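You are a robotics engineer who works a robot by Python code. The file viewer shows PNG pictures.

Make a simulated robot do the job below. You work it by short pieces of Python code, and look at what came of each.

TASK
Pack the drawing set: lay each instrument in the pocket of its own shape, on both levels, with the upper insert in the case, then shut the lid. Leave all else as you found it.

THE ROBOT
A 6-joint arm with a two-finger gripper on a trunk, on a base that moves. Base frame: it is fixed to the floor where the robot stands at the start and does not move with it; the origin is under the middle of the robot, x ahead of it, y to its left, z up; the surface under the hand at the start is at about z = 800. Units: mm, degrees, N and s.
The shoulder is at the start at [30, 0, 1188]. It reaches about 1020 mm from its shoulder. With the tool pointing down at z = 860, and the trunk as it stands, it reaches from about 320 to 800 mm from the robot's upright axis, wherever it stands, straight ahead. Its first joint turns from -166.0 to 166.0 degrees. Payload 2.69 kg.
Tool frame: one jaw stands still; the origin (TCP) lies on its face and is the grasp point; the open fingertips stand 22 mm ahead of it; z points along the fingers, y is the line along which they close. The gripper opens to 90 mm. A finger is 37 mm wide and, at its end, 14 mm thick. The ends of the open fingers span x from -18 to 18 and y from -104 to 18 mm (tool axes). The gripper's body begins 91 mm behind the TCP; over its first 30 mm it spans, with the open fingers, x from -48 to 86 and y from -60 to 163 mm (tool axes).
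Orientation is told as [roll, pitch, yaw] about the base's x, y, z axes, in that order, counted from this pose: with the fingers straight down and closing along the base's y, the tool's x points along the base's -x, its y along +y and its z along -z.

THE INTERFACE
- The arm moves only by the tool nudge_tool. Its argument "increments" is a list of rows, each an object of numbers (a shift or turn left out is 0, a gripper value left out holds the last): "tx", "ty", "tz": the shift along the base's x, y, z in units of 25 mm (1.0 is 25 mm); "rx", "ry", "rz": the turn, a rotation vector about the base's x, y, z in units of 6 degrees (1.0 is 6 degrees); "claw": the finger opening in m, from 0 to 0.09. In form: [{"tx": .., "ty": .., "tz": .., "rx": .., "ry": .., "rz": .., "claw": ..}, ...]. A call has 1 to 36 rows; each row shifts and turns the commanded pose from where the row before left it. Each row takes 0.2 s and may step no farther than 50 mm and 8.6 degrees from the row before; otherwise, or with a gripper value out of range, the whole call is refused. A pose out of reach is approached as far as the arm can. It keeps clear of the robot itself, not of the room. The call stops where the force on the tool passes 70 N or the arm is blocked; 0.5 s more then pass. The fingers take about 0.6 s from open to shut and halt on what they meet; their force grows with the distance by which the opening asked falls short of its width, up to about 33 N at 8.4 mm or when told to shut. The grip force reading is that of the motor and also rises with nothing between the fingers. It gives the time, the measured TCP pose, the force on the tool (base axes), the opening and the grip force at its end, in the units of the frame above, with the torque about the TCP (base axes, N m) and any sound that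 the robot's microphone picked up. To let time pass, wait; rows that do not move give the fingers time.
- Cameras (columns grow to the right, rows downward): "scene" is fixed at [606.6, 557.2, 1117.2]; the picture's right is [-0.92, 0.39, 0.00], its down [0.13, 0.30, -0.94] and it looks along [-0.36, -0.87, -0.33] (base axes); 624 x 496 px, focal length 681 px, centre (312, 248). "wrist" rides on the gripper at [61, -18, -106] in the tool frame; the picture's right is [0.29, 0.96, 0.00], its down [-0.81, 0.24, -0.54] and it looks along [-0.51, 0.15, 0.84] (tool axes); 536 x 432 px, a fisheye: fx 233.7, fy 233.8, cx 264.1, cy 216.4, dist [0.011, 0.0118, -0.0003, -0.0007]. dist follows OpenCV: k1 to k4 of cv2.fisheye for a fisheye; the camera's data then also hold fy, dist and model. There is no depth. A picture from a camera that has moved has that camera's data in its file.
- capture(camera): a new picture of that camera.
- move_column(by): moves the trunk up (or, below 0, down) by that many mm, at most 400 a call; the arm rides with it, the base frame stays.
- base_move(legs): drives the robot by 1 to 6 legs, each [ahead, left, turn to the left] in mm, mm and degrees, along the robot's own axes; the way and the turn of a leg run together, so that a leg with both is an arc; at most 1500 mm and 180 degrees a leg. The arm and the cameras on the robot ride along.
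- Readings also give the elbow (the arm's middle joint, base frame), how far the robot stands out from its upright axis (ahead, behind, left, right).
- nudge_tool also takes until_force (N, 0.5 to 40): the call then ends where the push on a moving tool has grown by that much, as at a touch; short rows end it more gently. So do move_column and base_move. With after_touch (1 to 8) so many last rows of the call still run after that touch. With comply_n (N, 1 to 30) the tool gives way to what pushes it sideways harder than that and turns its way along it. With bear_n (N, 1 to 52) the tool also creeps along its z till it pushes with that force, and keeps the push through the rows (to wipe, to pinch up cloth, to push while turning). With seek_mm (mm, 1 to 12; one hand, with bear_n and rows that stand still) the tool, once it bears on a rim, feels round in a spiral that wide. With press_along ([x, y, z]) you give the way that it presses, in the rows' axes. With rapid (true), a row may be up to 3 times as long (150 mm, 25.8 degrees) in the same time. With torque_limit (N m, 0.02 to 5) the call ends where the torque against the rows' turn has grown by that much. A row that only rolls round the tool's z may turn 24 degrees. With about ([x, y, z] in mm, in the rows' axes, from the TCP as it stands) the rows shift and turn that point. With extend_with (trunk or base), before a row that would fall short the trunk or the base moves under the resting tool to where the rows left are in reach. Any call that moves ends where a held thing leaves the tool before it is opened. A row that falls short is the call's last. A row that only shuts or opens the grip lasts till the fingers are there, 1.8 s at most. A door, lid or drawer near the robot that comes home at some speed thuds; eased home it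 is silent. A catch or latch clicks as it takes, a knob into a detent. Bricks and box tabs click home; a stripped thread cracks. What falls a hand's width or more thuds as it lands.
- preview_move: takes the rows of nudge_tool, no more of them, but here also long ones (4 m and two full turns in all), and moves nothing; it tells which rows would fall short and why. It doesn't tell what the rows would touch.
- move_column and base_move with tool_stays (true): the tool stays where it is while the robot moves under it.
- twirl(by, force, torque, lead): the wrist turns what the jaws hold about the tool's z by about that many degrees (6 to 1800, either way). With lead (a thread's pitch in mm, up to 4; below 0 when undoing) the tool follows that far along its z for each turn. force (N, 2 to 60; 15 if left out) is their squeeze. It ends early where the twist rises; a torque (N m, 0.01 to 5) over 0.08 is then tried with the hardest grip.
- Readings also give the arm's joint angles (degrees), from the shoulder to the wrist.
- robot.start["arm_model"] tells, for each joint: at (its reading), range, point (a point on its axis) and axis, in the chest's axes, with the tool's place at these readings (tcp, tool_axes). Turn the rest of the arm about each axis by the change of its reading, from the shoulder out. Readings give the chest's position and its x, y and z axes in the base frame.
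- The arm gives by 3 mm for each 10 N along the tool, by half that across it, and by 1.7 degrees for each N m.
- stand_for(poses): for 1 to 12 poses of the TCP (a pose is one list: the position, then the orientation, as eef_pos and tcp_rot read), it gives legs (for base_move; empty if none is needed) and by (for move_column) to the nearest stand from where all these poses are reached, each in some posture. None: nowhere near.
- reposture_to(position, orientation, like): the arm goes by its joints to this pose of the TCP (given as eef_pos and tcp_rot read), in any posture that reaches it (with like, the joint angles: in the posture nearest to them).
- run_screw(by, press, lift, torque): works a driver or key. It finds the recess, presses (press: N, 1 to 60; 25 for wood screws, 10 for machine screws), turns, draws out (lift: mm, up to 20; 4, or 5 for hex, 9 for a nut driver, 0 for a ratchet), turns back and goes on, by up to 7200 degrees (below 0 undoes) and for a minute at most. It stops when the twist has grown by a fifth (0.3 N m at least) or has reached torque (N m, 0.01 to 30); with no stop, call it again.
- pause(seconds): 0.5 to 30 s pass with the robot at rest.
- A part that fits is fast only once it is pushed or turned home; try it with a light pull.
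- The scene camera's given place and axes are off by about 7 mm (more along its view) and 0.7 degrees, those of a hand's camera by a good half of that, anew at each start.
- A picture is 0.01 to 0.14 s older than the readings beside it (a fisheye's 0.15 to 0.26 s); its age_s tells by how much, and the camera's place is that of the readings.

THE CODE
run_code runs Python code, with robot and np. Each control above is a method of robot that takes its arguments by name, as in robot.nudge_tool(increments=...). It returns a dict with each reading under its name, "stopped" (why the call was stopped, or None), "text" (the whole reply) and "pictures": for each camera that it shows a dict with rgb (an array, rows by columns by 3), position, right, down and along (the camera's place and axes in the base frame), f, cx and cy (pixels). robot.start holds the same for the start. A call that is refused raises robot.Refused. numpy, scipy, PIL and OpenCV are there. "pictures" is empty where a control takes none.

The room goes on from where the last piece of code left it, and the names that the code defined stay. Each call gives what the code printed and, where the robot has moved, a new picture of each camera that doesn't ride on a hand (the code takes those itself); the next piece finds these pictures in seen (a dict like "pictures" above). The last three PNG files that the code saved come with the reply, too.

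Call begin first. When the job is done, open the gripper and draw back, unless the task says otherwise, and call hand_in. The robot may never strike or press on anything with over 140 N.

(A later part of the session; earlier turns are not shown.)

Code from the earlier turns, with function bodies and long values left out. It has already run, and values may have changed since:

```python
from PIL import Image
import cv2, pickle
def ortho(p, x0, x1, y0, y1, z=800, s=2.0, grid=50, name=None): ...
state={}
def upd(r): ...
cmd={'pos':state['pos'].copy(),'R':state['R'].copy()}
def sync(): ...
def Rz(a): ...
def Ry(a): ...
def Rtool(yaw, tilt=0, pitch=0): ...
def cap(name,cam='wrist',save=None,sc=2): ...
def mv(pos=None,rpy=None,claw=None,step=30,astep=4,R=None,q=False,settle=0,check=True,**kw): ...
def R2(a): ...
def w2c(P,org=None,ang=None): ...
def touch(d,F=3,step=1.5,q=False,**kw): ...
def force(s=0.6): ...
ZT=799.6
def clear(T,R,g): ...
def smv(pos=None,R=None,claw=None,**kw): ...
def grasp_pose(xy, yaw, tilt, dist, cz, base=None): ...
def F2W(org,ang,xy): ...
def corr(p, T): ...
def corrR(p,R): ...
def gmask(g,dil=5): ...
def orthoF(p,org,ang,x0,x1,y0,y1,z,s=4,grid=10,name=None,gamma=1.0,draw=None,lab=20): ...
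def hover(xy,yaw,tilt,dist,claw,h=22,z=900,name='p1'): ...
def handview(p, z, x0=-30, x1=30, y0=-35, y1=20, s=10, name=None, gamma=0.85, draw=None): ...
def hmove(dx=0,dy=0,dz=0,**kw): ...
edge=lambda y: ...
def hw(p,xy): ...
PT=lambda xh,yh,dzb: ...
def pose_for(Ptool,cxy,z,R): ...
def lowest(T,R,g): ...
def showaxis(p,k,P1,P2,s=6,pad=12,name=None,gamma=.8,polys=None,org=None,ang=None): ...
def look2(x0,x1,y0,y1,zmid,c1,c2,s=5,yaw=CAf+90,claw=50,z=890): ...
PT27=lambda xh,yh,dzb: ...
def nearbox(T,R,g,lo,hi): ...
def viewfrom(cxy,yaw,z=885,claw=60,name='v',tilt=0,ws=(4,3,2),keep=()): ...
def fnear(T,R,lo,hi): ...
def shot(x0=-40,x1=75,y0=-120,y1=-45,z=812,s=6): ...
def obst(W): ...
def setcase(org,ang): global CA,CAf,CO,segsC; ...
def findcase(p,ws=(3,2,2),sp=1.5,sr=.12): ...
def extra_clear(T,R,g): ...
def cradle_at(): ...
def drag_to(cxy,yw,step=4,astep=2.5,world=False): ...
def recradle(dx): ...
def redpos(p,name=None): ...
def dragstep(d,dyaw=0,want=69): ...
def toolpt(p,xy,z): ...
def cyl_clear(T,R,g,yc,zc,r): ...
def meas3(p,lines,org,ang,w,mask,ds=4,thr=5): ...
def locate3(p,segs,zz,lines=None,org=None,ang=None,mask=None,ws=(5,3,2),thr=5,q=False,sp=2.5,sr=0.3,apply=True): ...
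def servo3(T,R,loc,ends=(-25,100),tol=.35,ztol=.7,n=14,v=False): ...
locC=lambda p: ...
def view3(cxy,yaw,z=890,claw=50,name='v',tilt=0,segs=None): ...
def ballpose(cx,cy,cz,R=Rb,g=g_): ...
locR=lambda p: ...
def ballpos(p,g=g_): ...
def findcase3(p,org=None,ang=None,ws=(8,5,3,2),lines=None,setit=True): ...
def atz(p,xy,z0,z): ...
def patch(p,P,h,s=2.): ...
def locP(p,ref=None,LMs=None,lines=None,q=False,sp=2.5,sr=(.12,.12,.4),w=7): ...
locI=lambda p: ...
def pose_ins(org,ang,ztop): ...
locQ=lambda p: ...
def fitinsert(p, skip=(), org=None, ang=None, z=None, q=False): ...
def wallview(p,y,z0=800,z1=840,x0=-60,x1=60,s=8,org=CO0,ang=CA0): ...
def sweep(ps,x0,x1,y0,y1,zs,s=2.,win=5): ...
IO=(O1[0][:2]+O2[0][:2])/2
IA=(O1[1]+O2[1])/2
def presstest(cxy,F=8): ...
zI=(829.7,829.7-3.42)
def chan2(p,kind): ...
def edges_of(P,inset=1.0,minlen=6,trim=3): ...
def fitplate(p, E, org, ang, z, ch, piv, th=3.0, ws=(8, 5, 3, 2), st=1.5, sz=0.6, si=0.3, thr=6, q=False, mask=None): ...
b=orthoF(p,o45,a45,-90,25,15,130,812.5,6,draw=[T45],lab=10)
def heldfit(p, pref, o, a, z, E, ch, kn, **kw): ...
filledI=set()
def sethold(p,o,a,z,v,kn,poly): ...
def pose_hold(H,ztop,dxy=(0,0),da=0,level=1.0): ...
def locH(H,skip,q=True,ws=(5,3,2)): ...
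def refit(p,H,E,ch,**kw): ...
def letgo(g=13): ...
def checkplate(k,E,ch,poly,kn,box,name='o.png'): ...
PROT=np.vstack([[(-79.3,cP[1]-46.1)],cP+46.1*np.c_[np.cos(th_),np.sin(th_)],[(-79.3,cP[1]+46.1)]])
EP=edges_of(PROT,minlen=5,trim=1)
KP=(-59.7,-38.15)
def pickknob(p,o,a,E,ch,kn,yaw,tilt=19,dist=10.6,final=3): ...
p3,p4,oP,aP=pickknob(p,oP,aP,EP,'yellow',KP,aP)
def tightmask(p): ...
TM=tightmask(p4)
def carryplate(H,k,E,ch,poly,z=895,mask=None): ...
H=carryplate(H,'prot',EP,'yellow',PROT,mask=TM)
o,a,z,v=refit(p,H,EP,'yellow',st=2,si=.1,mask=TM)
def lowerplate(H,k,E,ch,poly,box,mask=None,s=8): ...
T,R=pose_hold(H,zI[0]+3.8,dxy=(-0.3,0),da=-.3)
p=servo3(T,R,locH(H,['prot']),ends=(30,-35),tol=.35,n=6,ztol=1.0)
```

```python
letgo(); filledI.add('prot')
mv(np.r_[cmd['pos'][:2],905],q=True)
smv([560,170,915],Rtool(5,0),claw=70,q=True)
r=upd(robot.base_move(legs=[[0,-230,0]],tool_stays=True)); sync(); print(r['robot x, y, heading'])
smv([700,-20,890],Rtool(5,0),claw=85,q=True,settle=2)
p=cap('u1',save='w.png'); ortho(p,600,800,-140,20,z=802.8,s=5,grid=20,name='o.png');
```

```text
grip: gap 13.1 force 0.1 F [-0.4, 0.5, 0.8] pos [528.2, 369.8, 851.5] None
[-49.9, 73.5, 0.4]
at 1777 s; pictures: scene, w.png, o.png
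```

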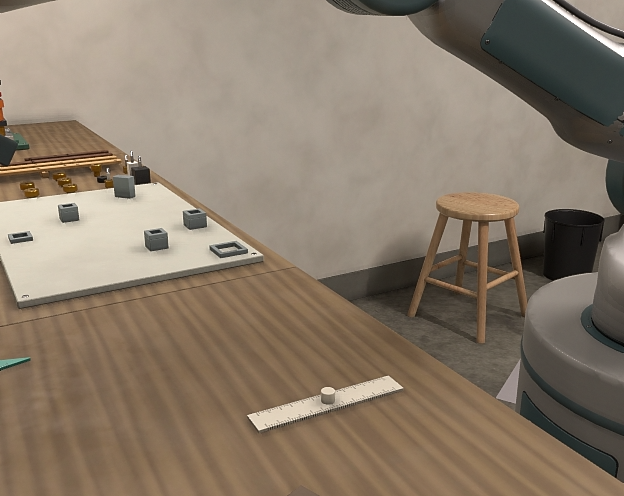

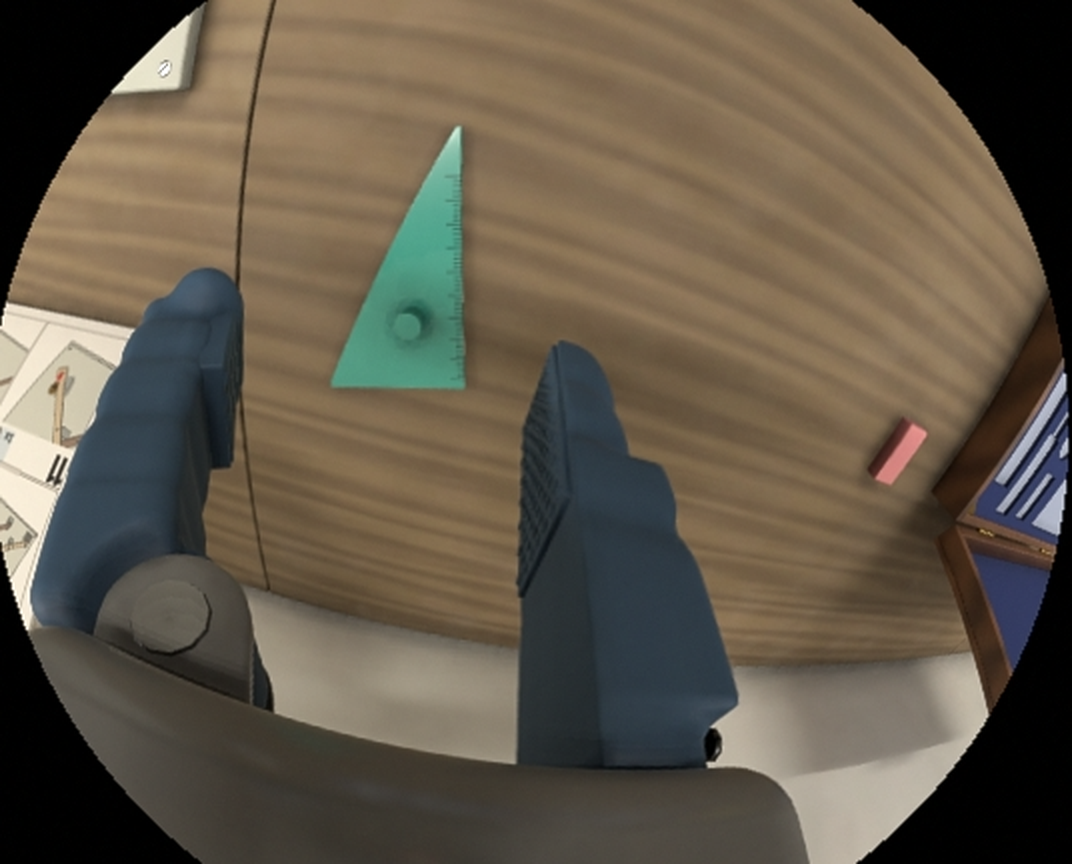

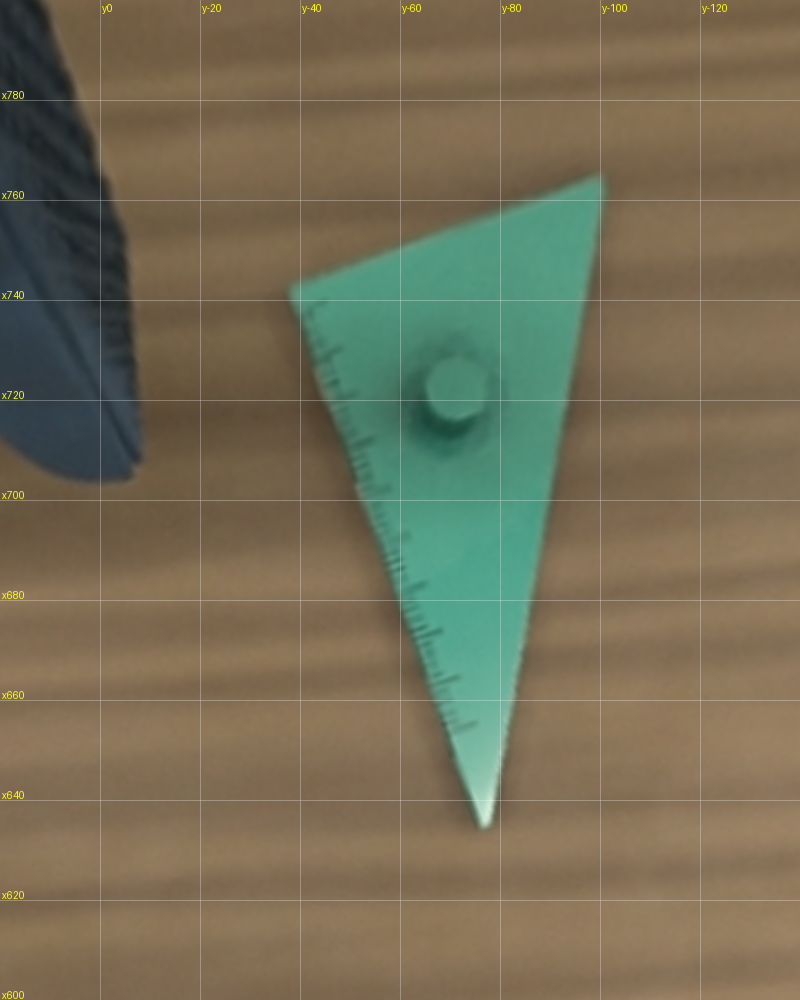

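```python
T30=np.array([(79.35,116.5),(75.9,116.5),(10.7,2.4),(10.7,-0.95),(79.35,-1.0)]); E30=edges_of(T30); K30=(57.3,33.8)
a30=109.3; o30=np.array([743,-38.])-R2(a30)@np.array([78.3,0])
o30,a30,v=fitplate(p,E30,o30,a30,802.8,'green',K30,si=1,st=.2,ws=(5,3,2))
p=hover(F2W(o30,a30,K30),15,14,9,28,h=30)
o30,a30,v=fitplate(p,E30,o30,a30,802.8,'green',K30,si=.3,st=.2,sz=1.5,ws=(5,3,2))
a=orthoF(p,o30,a30,0,90,-10,125,802.8+v[3],5,draw=[T30],lab=10); b=orthoF(p,o30,a30,0,90,-10,125,812.5+v[3],5,draw=[T30],lab=10); Image.fromarray(np.hstack([a,b])).save('o.png')
```

```text
plate n [50 25 44] 119 med 0.12 dxy [-0.04  0.03] da 0.3 dz -0.01 tilt [-0.04 -0.03] inset+ 0.2
Traceback (most recent call last):
  File "code268", line 4, in <module>
    p=hover(F2W(o30,a30,K30),15,14,9,28,h=30)
  File "code64", line 7, in hover
    smv(np.r_[T[:2],z],R,claw=claw,q=True,astep=3.5)
    ~~~^^^^^^^^^^^^^^^^^^^^^^^^^^^^^^^^^^^^^^^^^^^^^
  File "code29", line 45, in smv
    return mv(pos,R=R,claw=claw,**kw)
  File "code19", line 24, in mv
    if 'every row is in reach' not in tx: raise Short(tx)
                                          ^^^^^^^^^^^^^^^
Short: would fall short: row 3 (row 3: the arm is stretched; short by 11.0 mm and 4.0 degrees; the last pose is in reach with the trunk moved by 100.0 mm; with extend_with the robot looks for a place from which the rows are in reach)
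at 1778 s; pictures: scene
```

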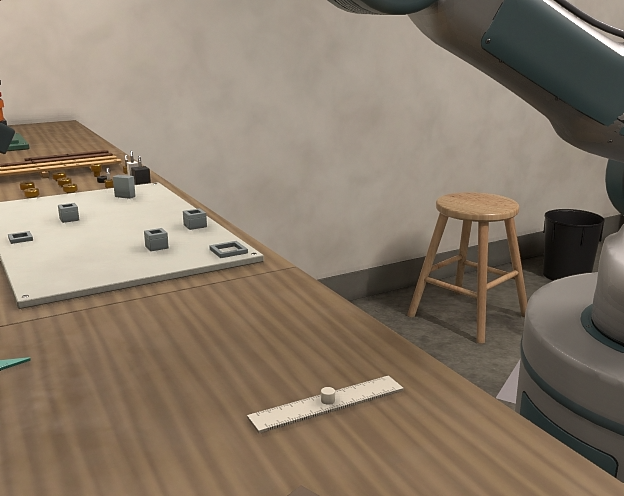

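```python
p=hover(F2W(o30,a30,K30),-25,14,9,28,h=30,z=880)
o30,a30,v=fitplate(p,E30,o30,a30,802.8,'green',K30,si=.3,st=.2,sz=1.5,ws=(5,3,2))
a=orthoF(p,o30,a30,0,90,-10,125,802.8+v[3],5,draw=[T30],lab=10); b=orthoF(p,o30,a30,0,90,-10,125,812.5+v[3],5,draw=[T30],lab=10); Image.fromarray(np.hstack([a,b])).save('o.png'); print(state['r']['joint angles'])
```

```text
t 1782.7 pos [720.3, -65.5, 849.6] rot [14.0, 0.2, -24.9] err [ 0.7  0.1 -1.3] [0.1 0.2 0.1] F [-0.5, -0.2, 0.3] gap 28.3 grip 0.1 J [14.3, 74.7, 6.6] stopped None 
plate n [26 12 35] 73 med 0.09 dxy [-1.52  0.83] da 0.01 dz -0.14 tilt [ 0. -0.] inset+ 0.03
[15.0, 57.5, 0.0, 45.7, 14.3, 74.7, 6.6]
at 1783 s; pictures: scene, w.png, o.png
```

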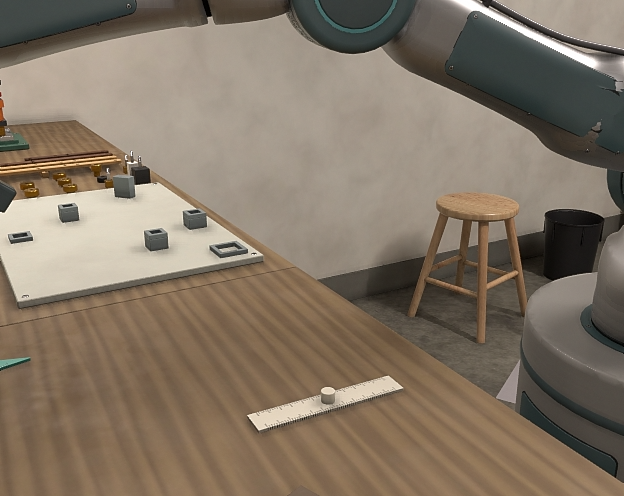

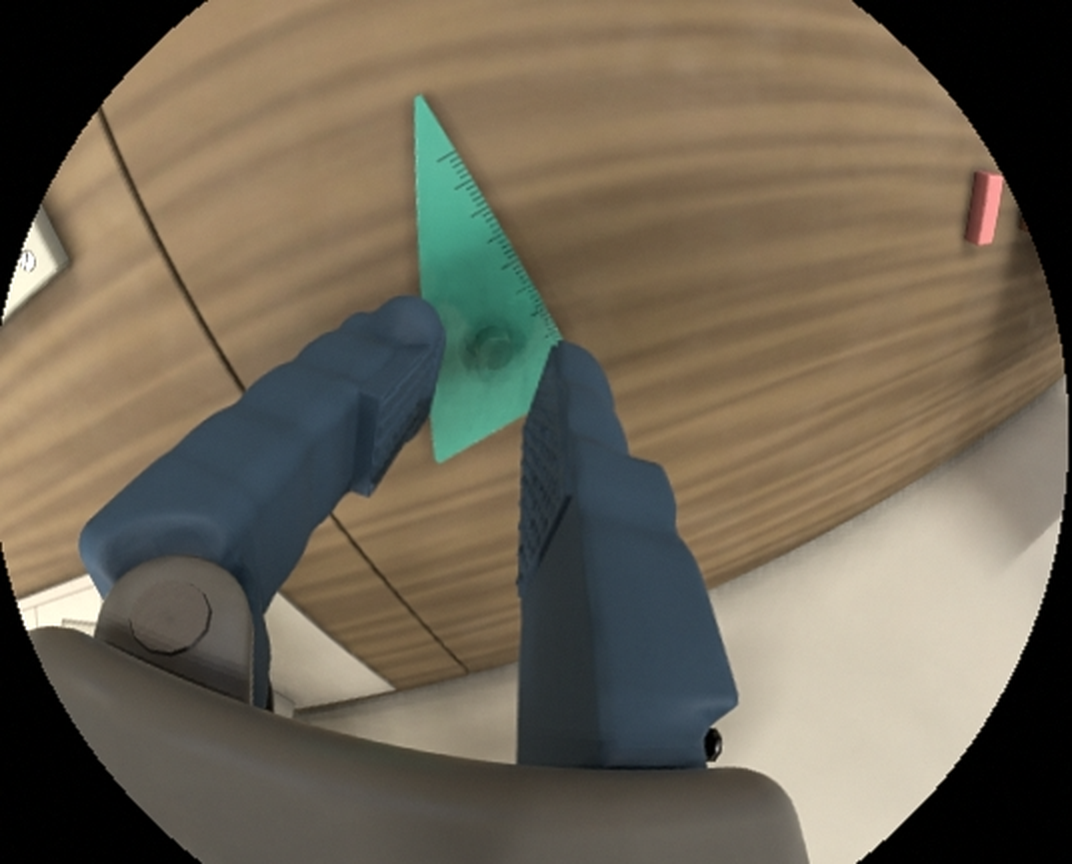

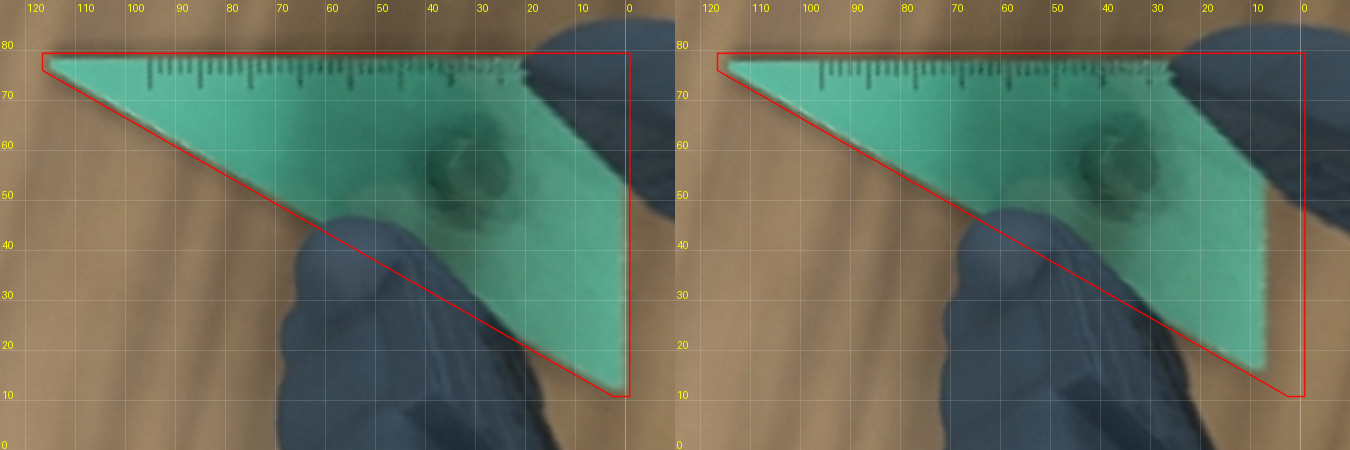

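```python
K30=(57.0,34.0)
p3,p4,o30,a30=pickknob(p,o30,a30,E30,'green',K30,-25)
o,a,z,v=heldfit(p4,p3,o30,a30,(p3['tcp']+22*p3['R'][:,2])[2],E30,'green',K30,st=3,si=.1,ws=(5,3,2))
orthoF(p4,o,a,0,90,-10,125,z,6,draw=[T30],lab=10,name='o.png');
```

```text
plate n [22  7 33] 62 med 0.09 dxy [0.38 1.19] da 0.03 dz -0.48 tilt [0.   0.01] inset+ 0.2
  off [ 1.32  1.62 -0.87]
plate n [22  7 33] 62 med 0.1 dxy [-0.05  0.6 ] da -0.02 dz -0.06 tilt [0. 0.] inset+ 0.02
  off [ 0.77  0.32 -1.26]
plate n [23  6 34] 63 med 0.09 dxy [-0.75 -1.2 ] da -0.02 dz -0.26 tilt [0. 0.] inset+ 0.09
  off [-0.18 -0.07 -1.46]
touch [717.7, -63.1, 823.4] [18.7, -0.2, -25.4] F [0.4, 0.5, 2.8] gap 14.9 stopped stopped in row 8: the force on the tool 
plate n [20 11 29] 60 med 0.09 dxy [0.68 0.85] da -0.09 dz -0.43 tilt [0.01 0.01] inset+ 0.13
knob in hand [  0.58 -11.07] tip above plate 0.19
[-1.3  0.6  3.1]
grip: gap 10.2 force 7.8 F [-1.0, 0.3, 3.4] pos [717.0, -64.0, 823.9] None
grip: gap 9.0 force 24.1 F [0.1, -0.3, 3.3] pos [718.2, -63.4, 822.8] None
gap 9.0
plate n [20  9 28] 57 med 0.09 dxy [2.15 2.6 ] da 0.32 dz -0.09 tilt [-0.89  0.95] inset+ 0.01
at 1795 s; pictures: scene, w.png, o.png
```

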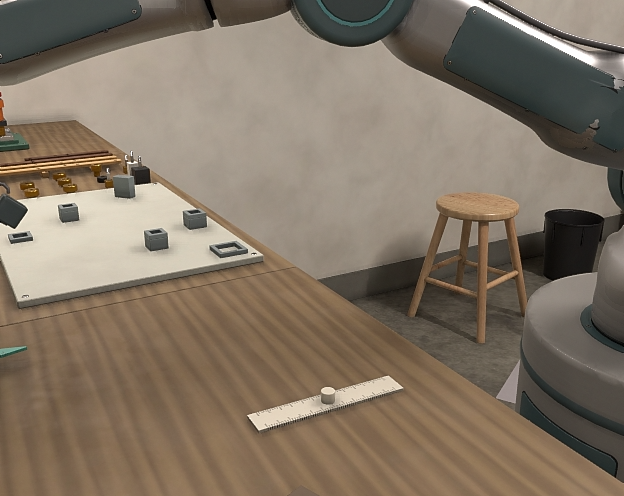

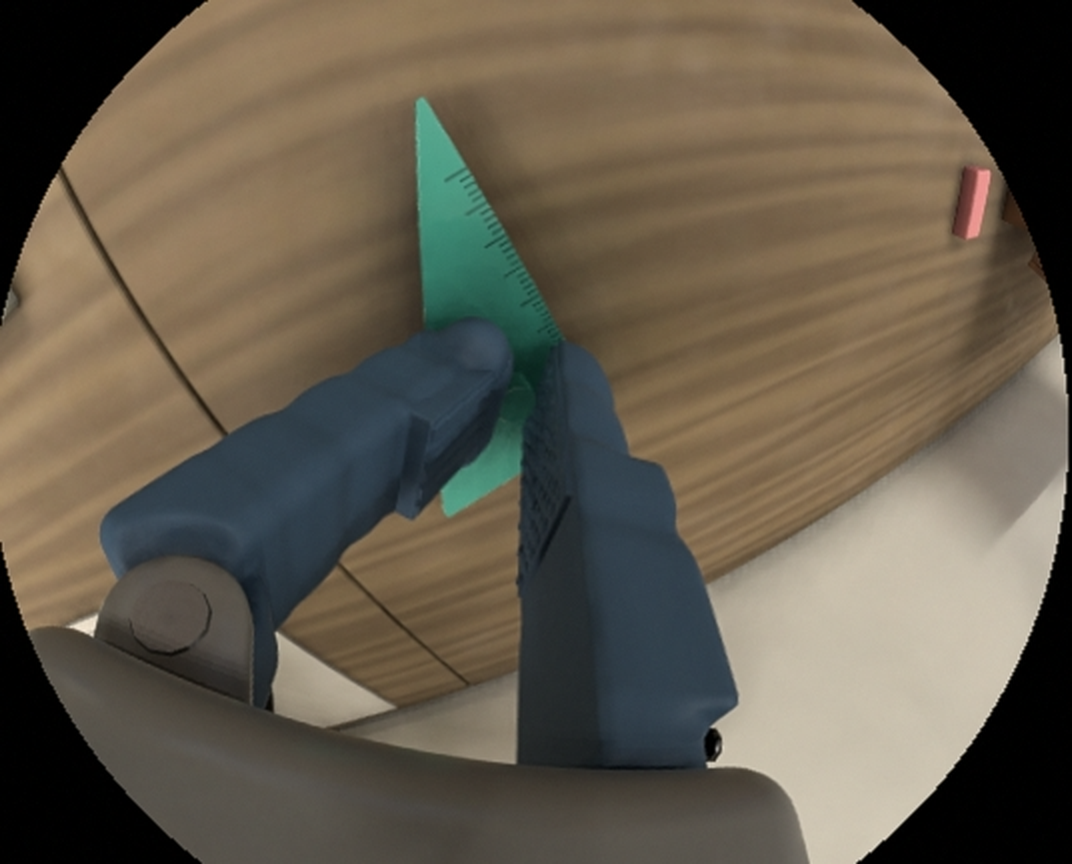

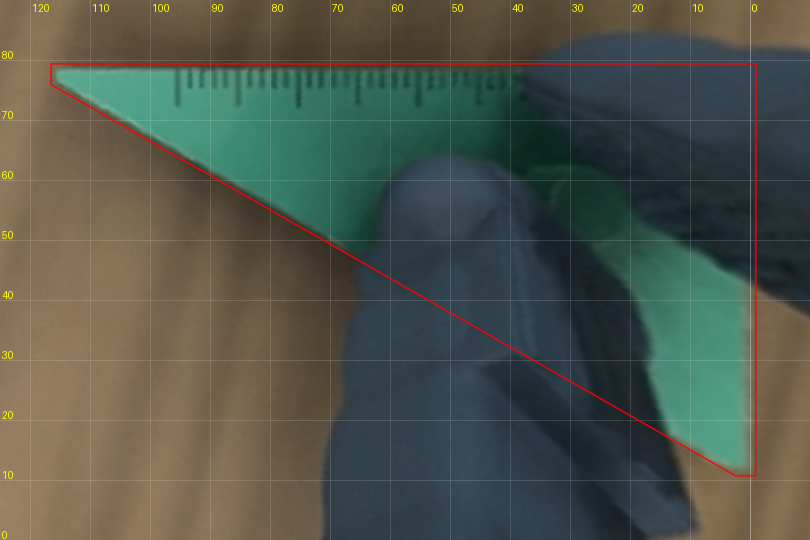

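```python
mv(np.r_[cmd['pos'][:2],860],q=True,step=10)
smv([600,30,860],q=True,step=15); smv([590,60,860],Rz(-90)@cmd['R'],step=15,astep=3.5,settle=1)
mv(cmd['pos']+[0,0,-28],q=True,step=8,settle=1); touch([0,0,-14],2.5,1.2)
pl=cap('q3'); oo,aa,zz_,v=heldfit(pl,p4,o,a,z,E30,'green',K30,st=2,si=.1,ws=(4,3,2)); letgo(); o30,a30=oo,aa
for yw in (-10,-5,0,5,10,15,20,25,30):
    for dx in (0,8):
        T,R=grasp_pose(F2W(IO,IA,K30)-R2(IA+yw-5)@[dx,0],IA+yw-5,19,9,0,base=zI[0]); b,f=clear(T,R,13); print(yw,dx,round(b['lid'],1),round(f['lid'],1),end=' | ')
    print()
```

```text
t 1805.0 pos [589.2, 61.8, 859.1] rot [18.7, -0.5, -114.9] err [-0.8  1.8 -0.9] [-0.2  0.4  0.2] F [0.1, -0.4, -0.6] gap 9.0 grip 19.1 J [-15.3, 35.8, 128.6] stopped None 
touch [589.5, 61.7, 823.2] [18.9, -0.4, -115.0] F [-0.6, 0.3, 1.3] gap 9.0 stopped stopped in row 9: the force on the tool 
plate n [20  9 28] 57 med 0.1 dxy [-0.11 -0.18] da -0.15 dz -0.02 tilt [ 0.1  -0.11] inset+ 0.0
grip: gap 12.5 force 0.0 F [-0.3, -1.3, 4.6] pos [589.9, 59.7, 826.3] None
-10 0 3.9 19.4 | -10 8 11.4 27.0 | 
-5 0 13.4 20.9 | -5 8 21.2 28.7 | 
0 0 20.1 21.4 | 0 8 27.8 29.1 | 
5 0 12.9 19.7 | 5 8 20.7 27.5 | 
10 0 5.9 18.3 | 10 8 13.6 26.1 | 
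15 0 -0.8 17.1 | 15 8 6.9 24.7 | 
20 0 -7.0 15.8 | 20 8 0.6 23.5 | 
25 0 -10.7 12.6 | 25 8 -5.3 19.9 | 
30 0 -10.9 6.6 | 30 8 -10.7 13.6 | 
at 1812 s; pictures: scene
```

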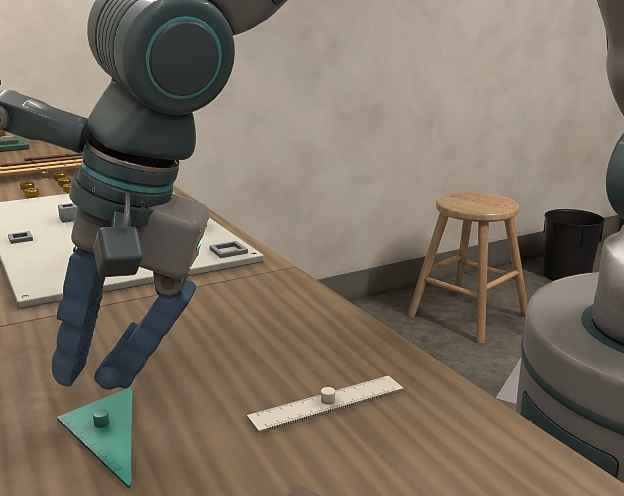

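```python
mv(np.r_[cmd['pos'][:2],900],q=True); smv([570,150,905],Rtool(a30-5,14),claw=28,q=True)
r=upd(robot.base_move(legs=[[0,240,0]],tool_stays=True)); sync(); print(r['robot x, y, heading'])
p=hover(F2W(o30,a30,K30),a30-5,14,9,28,h=30,z=880)
o30,a30,v=fitplate(p,E30,o30,a30,802.8,'green',K30,si=.3,st=.2,sz=1.5,ws=(8,5,3,2))
p3,p4,o30,a30=pickknob(p,o30,a30,E30,'green',K30,a30-5)
TM=tightmask(p4)
o,a,z,v=heldfit(p4,p3,o30,a30,(p3['tcp']+22*p3['R'][:,2])[2],E30,'green',K30,st=3,si=.1,ws=(5,3,2))
orthoF(p4,o,a,0,90,-10,125,z,6,draw=[T30],lab=10,name='o.png');
```

```text
[-50.3, 317.7, 0.2]
t 1828.5 pos [587.8, 67.3, 853.0] rot [14.2, 0.1, 14.8] err [0.5 2.9 2.1] [ 0.2  0.1 -0.1] F [-0.2, -0.4, 0.0] gap 28.0 grip 0.1 J [10.9, 77.9, -44.2] stopped None 
plate n [50 13 20] 83 med 0.06 dxy [-3.32  1.36] da 0.81 dz -0.57 tilt [-0.  0.] inset+ 0.15
plate n [37 11  9] 57 med 0.09 dxy [-0.15 -1.43] da -0.06 dz -0.54 tilt [-0.06 -0.02] inset+ 0.31
  off [ 0.15 -0.4   0.36]
touch [584.2, 64.8, 824.1] [18.6, 0.1, 15.5] F [0.1, 0.8, 0.9] gap 15.1 stopped stopped in row 8: the force on the tool 
plate n [36  8 14] 58 med 0.06 dxy [0.46 2.14] da -0.02 dz -0.36 tilt [-0.01  0.  ] inset+ 0.11
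knob in hand [ 0.51 -9.09] tip above plate 0.81
[ 0.7 -0.2  1.3]
grip: gap 9.9 force 7.6 F [0.9, 0.7, 0.9] pos [583.0, 66.7, 824.7] None
grip: gap 9.2 force 23.7 F [1.1, -0.7, 1.9] pos [583.4, 66.9, 824.6] None
gap 9.2
plate n [37  9 11] 57 med 0.09 dxy [-1.59  2.56] da 0.03 dz -0.02 tilt [-0.8   0.17] inset+ 0.0
at 1839 s; pictures: scene, w.png, o.png
```

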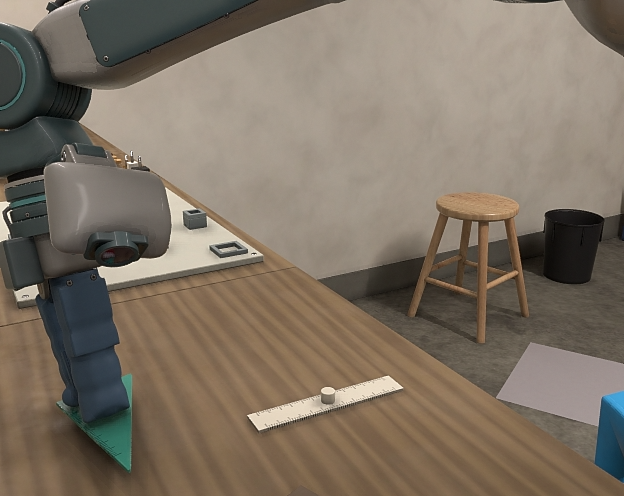

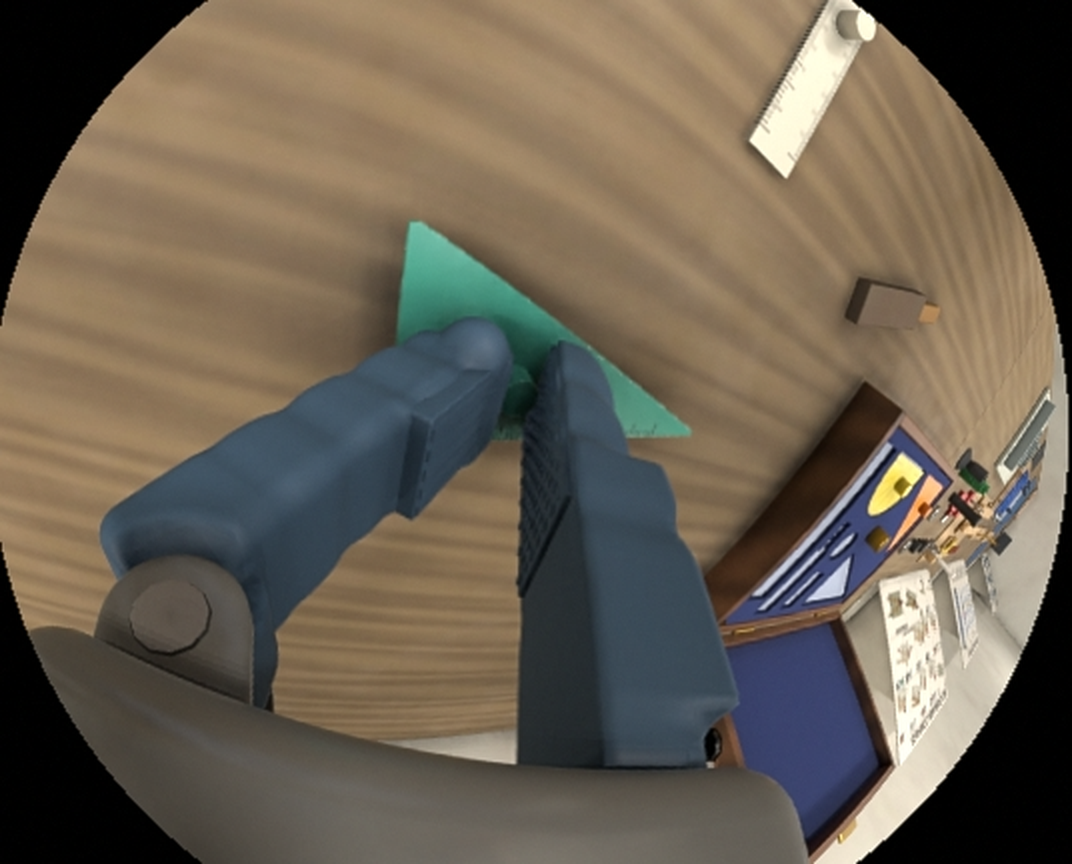

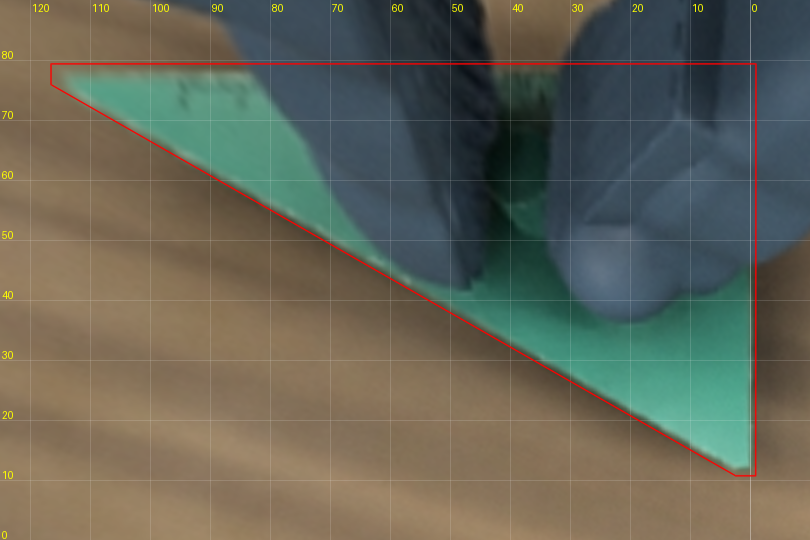

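```python
H=sethold(p4,o,a,z,v,K30,T30)
mv(np.r_[cmd['pos'][:2],895],q=True,step=12); smv([570,430,895],pose_hold(H,860)[1],q=True,step=20)
H=carryplate(H,'tri30',E30,'green',T30)
T,R=pose_hold(H,zI[0]+6); p=servo3(T,R,locH(H,['tri30']),ends=(45,-22),tol=.4,v=True,n=8)
locH(H,['tri30'],q=False)(p)
o,a,z,v=refit(p,H,E30,'green',st=2,si=.1); print(w2c(F2W(o,a,K30),IO,IA)-K30,a-IA,z)
a_=orthoF(p,IO,IA,0,90,-10,125,z,6,draw=[T30],lab=10); b_=orthoF(p,IO,IA,0,90,-10,125,zI[0],6,draw=[T30],lab=10); Image.fromarray(np.vstack([a_,b_])).save('o.png'); cap('q2',save='w.png');
```

```text
loc n 139 inl 137 med 0.08 dv [-0.2   1.9  -0.07  0.23  0.1   0.13] sd [0.29 0.18 0.63] TCP [639.7  455.9  881.53]
plate n [37  9 11] 57 med 0.07 dxy [0.05 0.11] da 0.19 dz -0.03 tilt [0.24 0.17] inset+ 0.0
{'lid': 22}
  servo 0 worst 1.38 [-0.66 -1.22 -2.34] [0.37 0.1  0.11] F [0.4, 0.7, 0.1]
  servo 1 worst 0.46 [0.32 0.22 0.18] [0.39 0.18 0.1 ] F [-0.5, 0.7, -0.1]
  servo 2 worst 0.83 [-0.66  0.08 -0.15] [ 0.02  0.2  -0.41] F [0.4, 0.1, 0.8]
  servo 3 worst 0.55 [-0.32  0.35 -1.27] [-0.06  0.22  0.14] F [0.0, -0.2, -1.1]
  servo 4 worst 1.04 [ 0.61 -0.81 -0.75] [-0.04  0.31  0.1 ] F [-0.2, -0.5, 1.0]
  servo 5 worst 0.31 [-0.13 -0.15  0.05] [-0.01  0.22  0.1 ] F [-0.7, -0.5, -1.4]
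loc n 103 inl 103 med 0.08 dv [ 0.31  2.1  -0.32  0.04 -0.   -0.01] sd [0.22 0.1  0.54] TCP [639.81 453.3  856.48]
plate n [37  9 11] 57 med 0.07 dxy [ 0.02 -0.01] da 0.19 dz -0.06 tilt [-0.23  0.37] inset+ 0.01
[0.24275345 0.12297066] 0.08937370001800637 835.5941798204752
at 1852 s; pictures: scene, o.png, w.png
```

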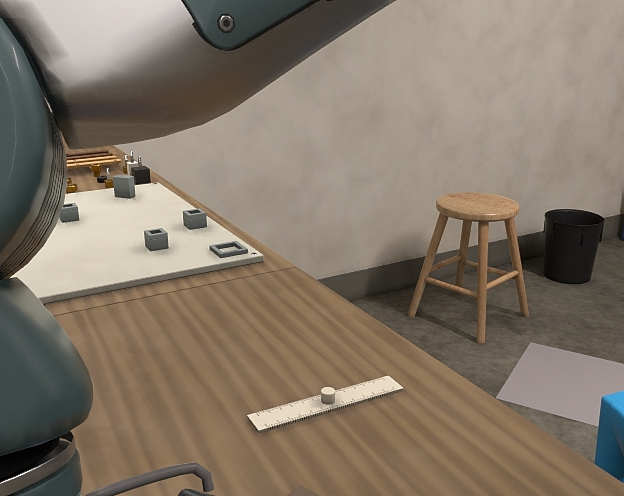

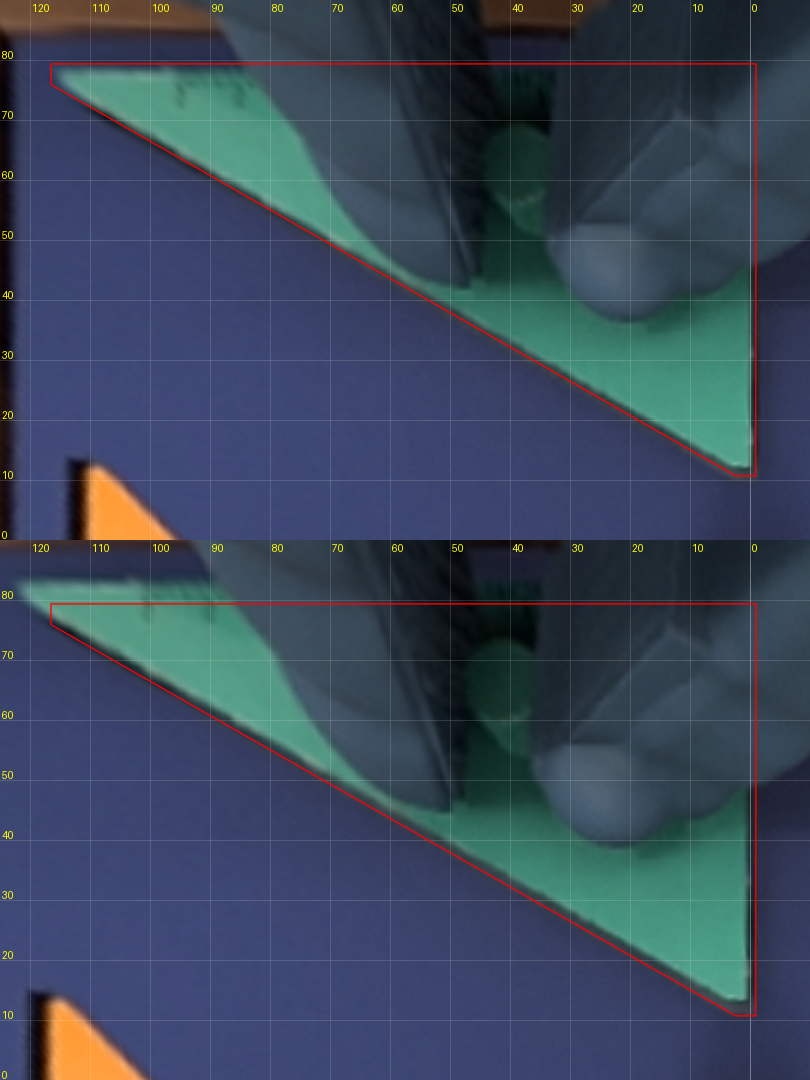

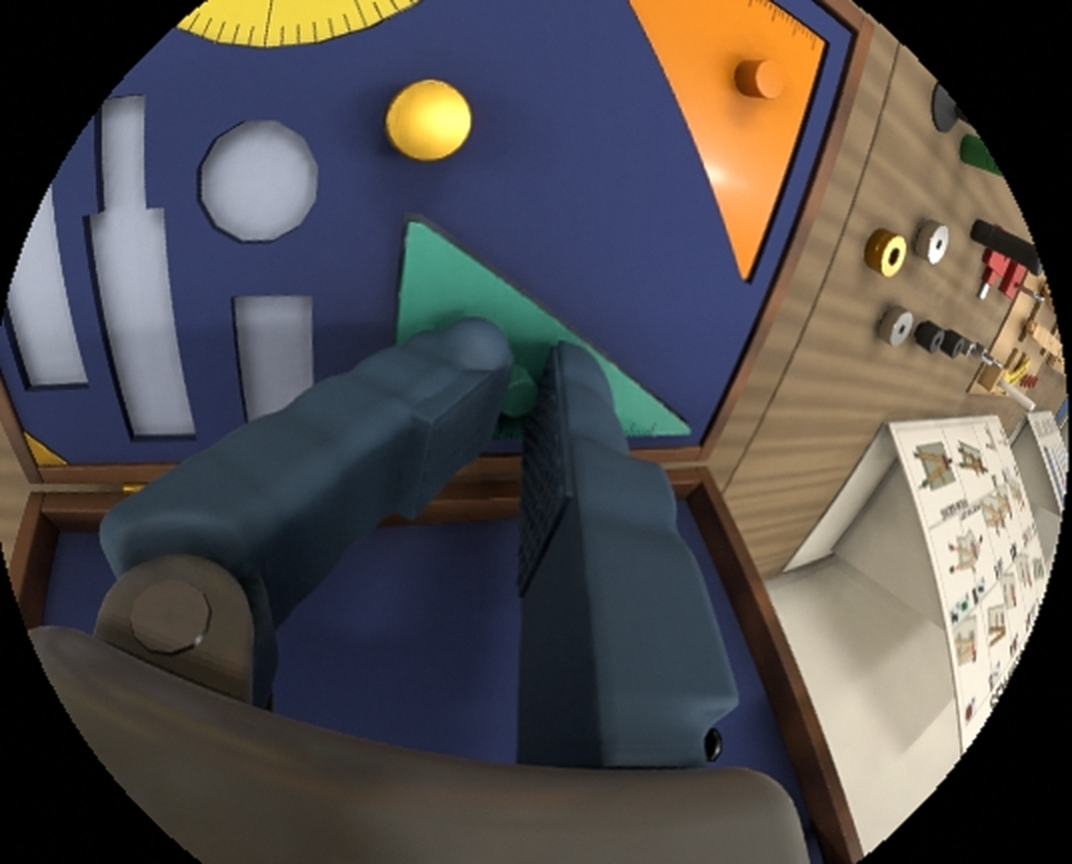

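```python
lowerplate(H,'tri30',E30,'green',T30,(0,90,-10,125),s=7)
```

```text
touch [639.6, 450.3, 851.8] [19.4, -0.4, -0.4] F [-0.6, 0.6, 0.3] gap 9.2 stopped stopped in row 8: the force on the tool 
plate n [37  9 11] 57 med 0.08 dxy [0.2  0.07] da 0.11 dz -0.08 tilt [-0.38  0.59] inset+ 0.01
offset [-0.21 -0.28] -0.06 plate top above insert -0.69 F [-0.3 -0.4  1. ]
at 1855 s; pictures: scene, o.png
```

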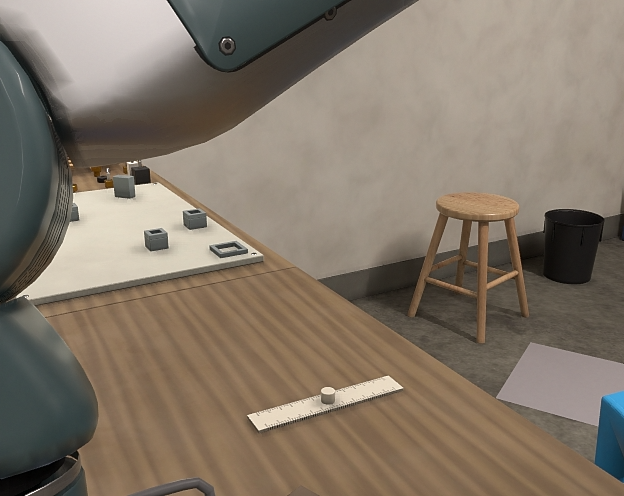

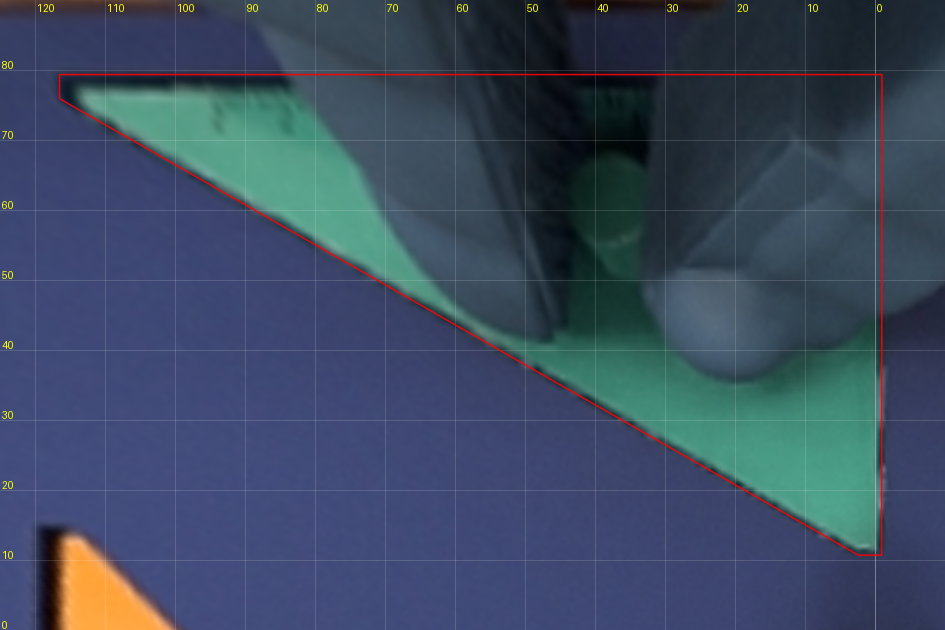

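```python
letgo(); filledI.add('tri30')
smv([590,400,905],q=True); smv([600,215,905],Rtool(5,5),claw=34,q=True)
T,R=grasp_pose((679,222),5,8,12,30); print(clear(T,R,34))
smv(np.r_[T[:2],895],R,q=True); smv(T,q=True,settle=2,step=12)
p=cap('p1',save='w.png'); a=handview(p,ZT,-40,40,-45,25,s=7); b=handview(p,ZT+10,-40,40,-45,25,s=7); Image.fromarray(np.hstack([a,b])).save('o.png'); print(p['tcp'],p['position'])
```

```text
grip: gap 11.5 force 0.0 F [-1.1, 2.0, 4.9] pos [638.9, 450.5, 854.8] None
({'lid': np.float64(5.011359969316763), 'front': np.float64(150.1947121583656), 'back': np.float64(116.58913101222691), 'left': np.float64(216.65787305957952), 'right': np.float64(116.58913101222691), 'wall': np.float64(179.83397788474895), 'table': np.float64(130.30075530204874), 'poster': np.float64(418.51809913910705)}, {'lid': np.float64(29.778910737670987), 'front': np.float64(152.3112717404683), 'back': np.float64(30.665259670347915), 'left': np.float64(295.12235483569776), 'right': np.float64(30.665259670347915), 'wall': np.float64(216.06754665448966), 'table': np.float64(29.36460986612383), 'poster': np.float64(546.2249837110039)})
Traceback (most recent call last):
  File "code275", line 4, in <module>
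    smv(np.r_[T[:2],895],R,q=True); smv(T,q=True,settle=2,step=12)
                                    ~~~^^^^^^^^^^^^^^^^^^^^^^^^^^^
  File "code29", line 44, in smv
    if (b and min(b.values())<8) or (f and min(f.values())<3): raise Short('clearance %s %s'%(b,f))
                                                               ^^^^^^^^^^^^^^^^^^^^^^^^^^^^^^^^^^^^
Short: clearance {'lid': 5.0} {}
at 1862 s; pictures: scene
```

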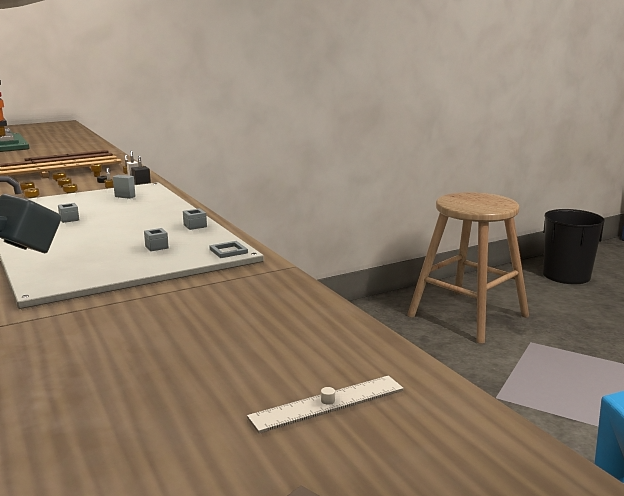

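```python
smv(cmd['pos']+[-25,10,-15],claw=50,q=True,settle=2)
p=cap('p1',save='w.png'); a=ortho(p,640,720,180,270,z=ZT,s=7,grid=10,name='o.png'); b=ortho(p,640,720,180,270,z=ZT+10,s=7,grid=10,name='o2.png'); print(p['tcp'],p['position'])
Image.fromarray(np.hstack([np.array(Image.open('o.png')),np.array(Image.open('o2.png'))])).save('o.png')
```

```text
[652.3 242.9 879.7] [592.95409061 203.88841793 981.8252548 ]
at 1863 s; pictures: scene, w.png, o2.png, o.png
```

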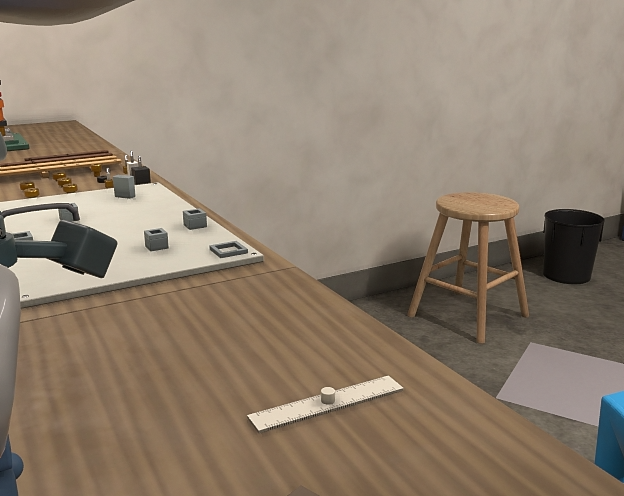

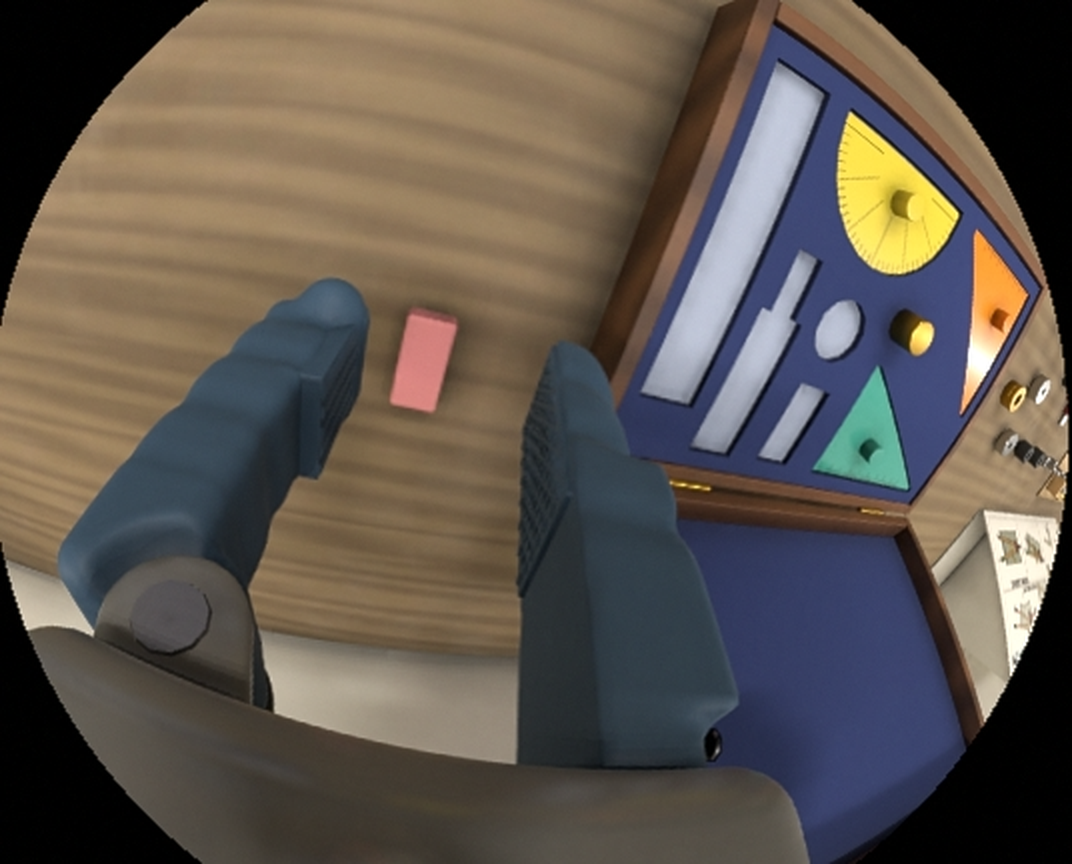

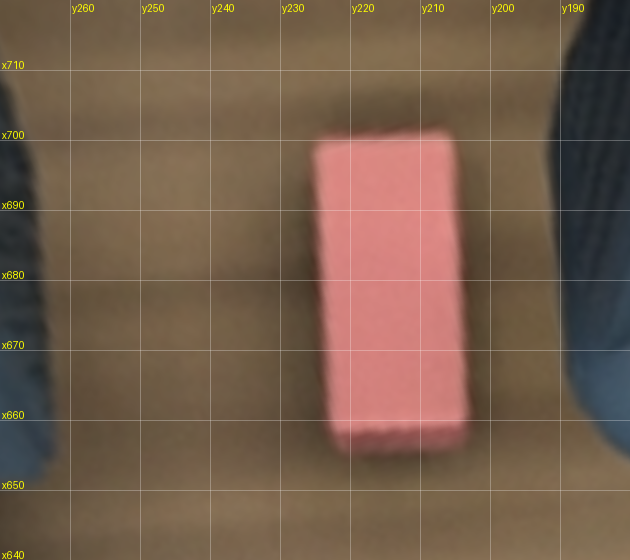

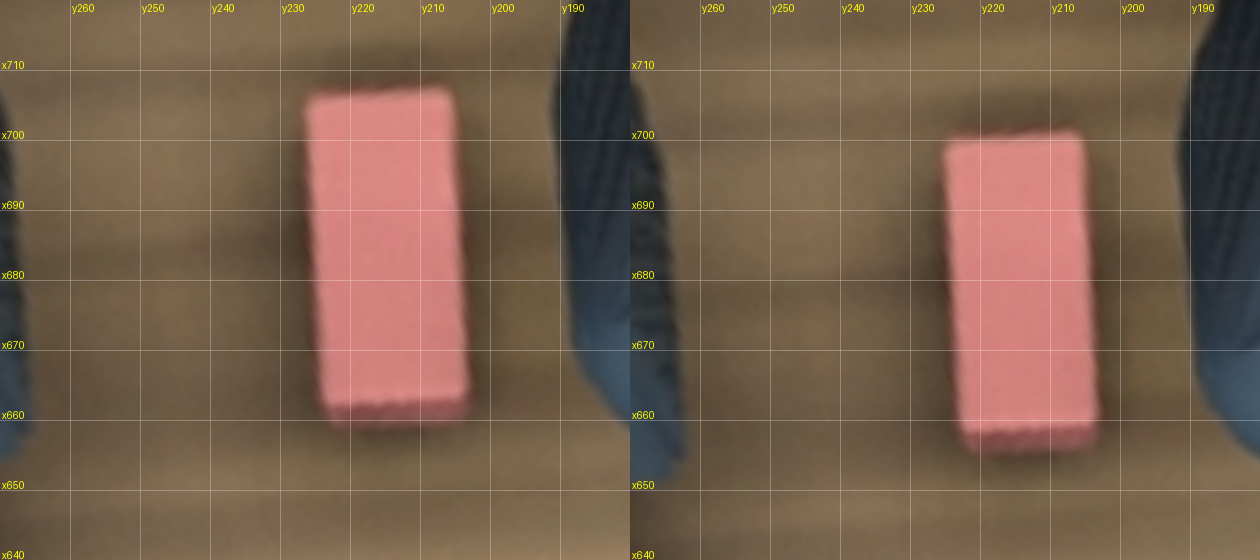

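```python
for dx in (6,9,12,15):
    for pit in (0,-4):
        R=Rtool(3.5,12.5,pit); c=np.r_[np.array([679.8,214.2])+R2(3.5)@[-dx,12.5],ZT+1]; T=c-22*R[:,2]; b,f=clear(T,R,26)
        R2_=Rtool(IA,12.5,pit); c=np.r_[F2W(IO,IA,(56.2-dx,-34.2+12.2)),zI[0]+1]; T2=c-22*R2_[:,2]; b2,f2=clear(T2,R2_,24)
        print(dx,pit,'pick',round(b['lid'],1),round(f['lid'],1),round(f['right'],1),'place',round(b2['lid'],1),'axis',R[:,2].round(2))
```

```text
6 0 pick 3.4 42.3 37.5 place 21.8 axis [-0.01  0.22 -0.98]
6 -4 pick 13.0 42.4 37.5 place 29.0 axis [ 0.05  0.22 -0.97]
9 0 pick 6.3 43.0 37.4 place 24.7 axis [-0.01  0.22 -0.98]
9 -4 pick 15.9 43.2 37.4 place 31.9 axis [ 0.05  0.22 -0.97]
12 0 pick 9.2 43.9 37.4 place 27.6 axis [-0.01  0.22 -0.98]
12 -4 pick 18.9 44.2 37.4 place 34.9 axis [ 0.05  0.22 -0.97]
15 0 pick 12.1 45.0 37.3 place 30.6 axis [-0.01  0.22 -0.98]
15 -4 pick 21.8 45.3 37.3 place 37.8 axis [ 0.05  0.22 -0.97]
at 1863 s; pictures: none, as the robot has not moved
```

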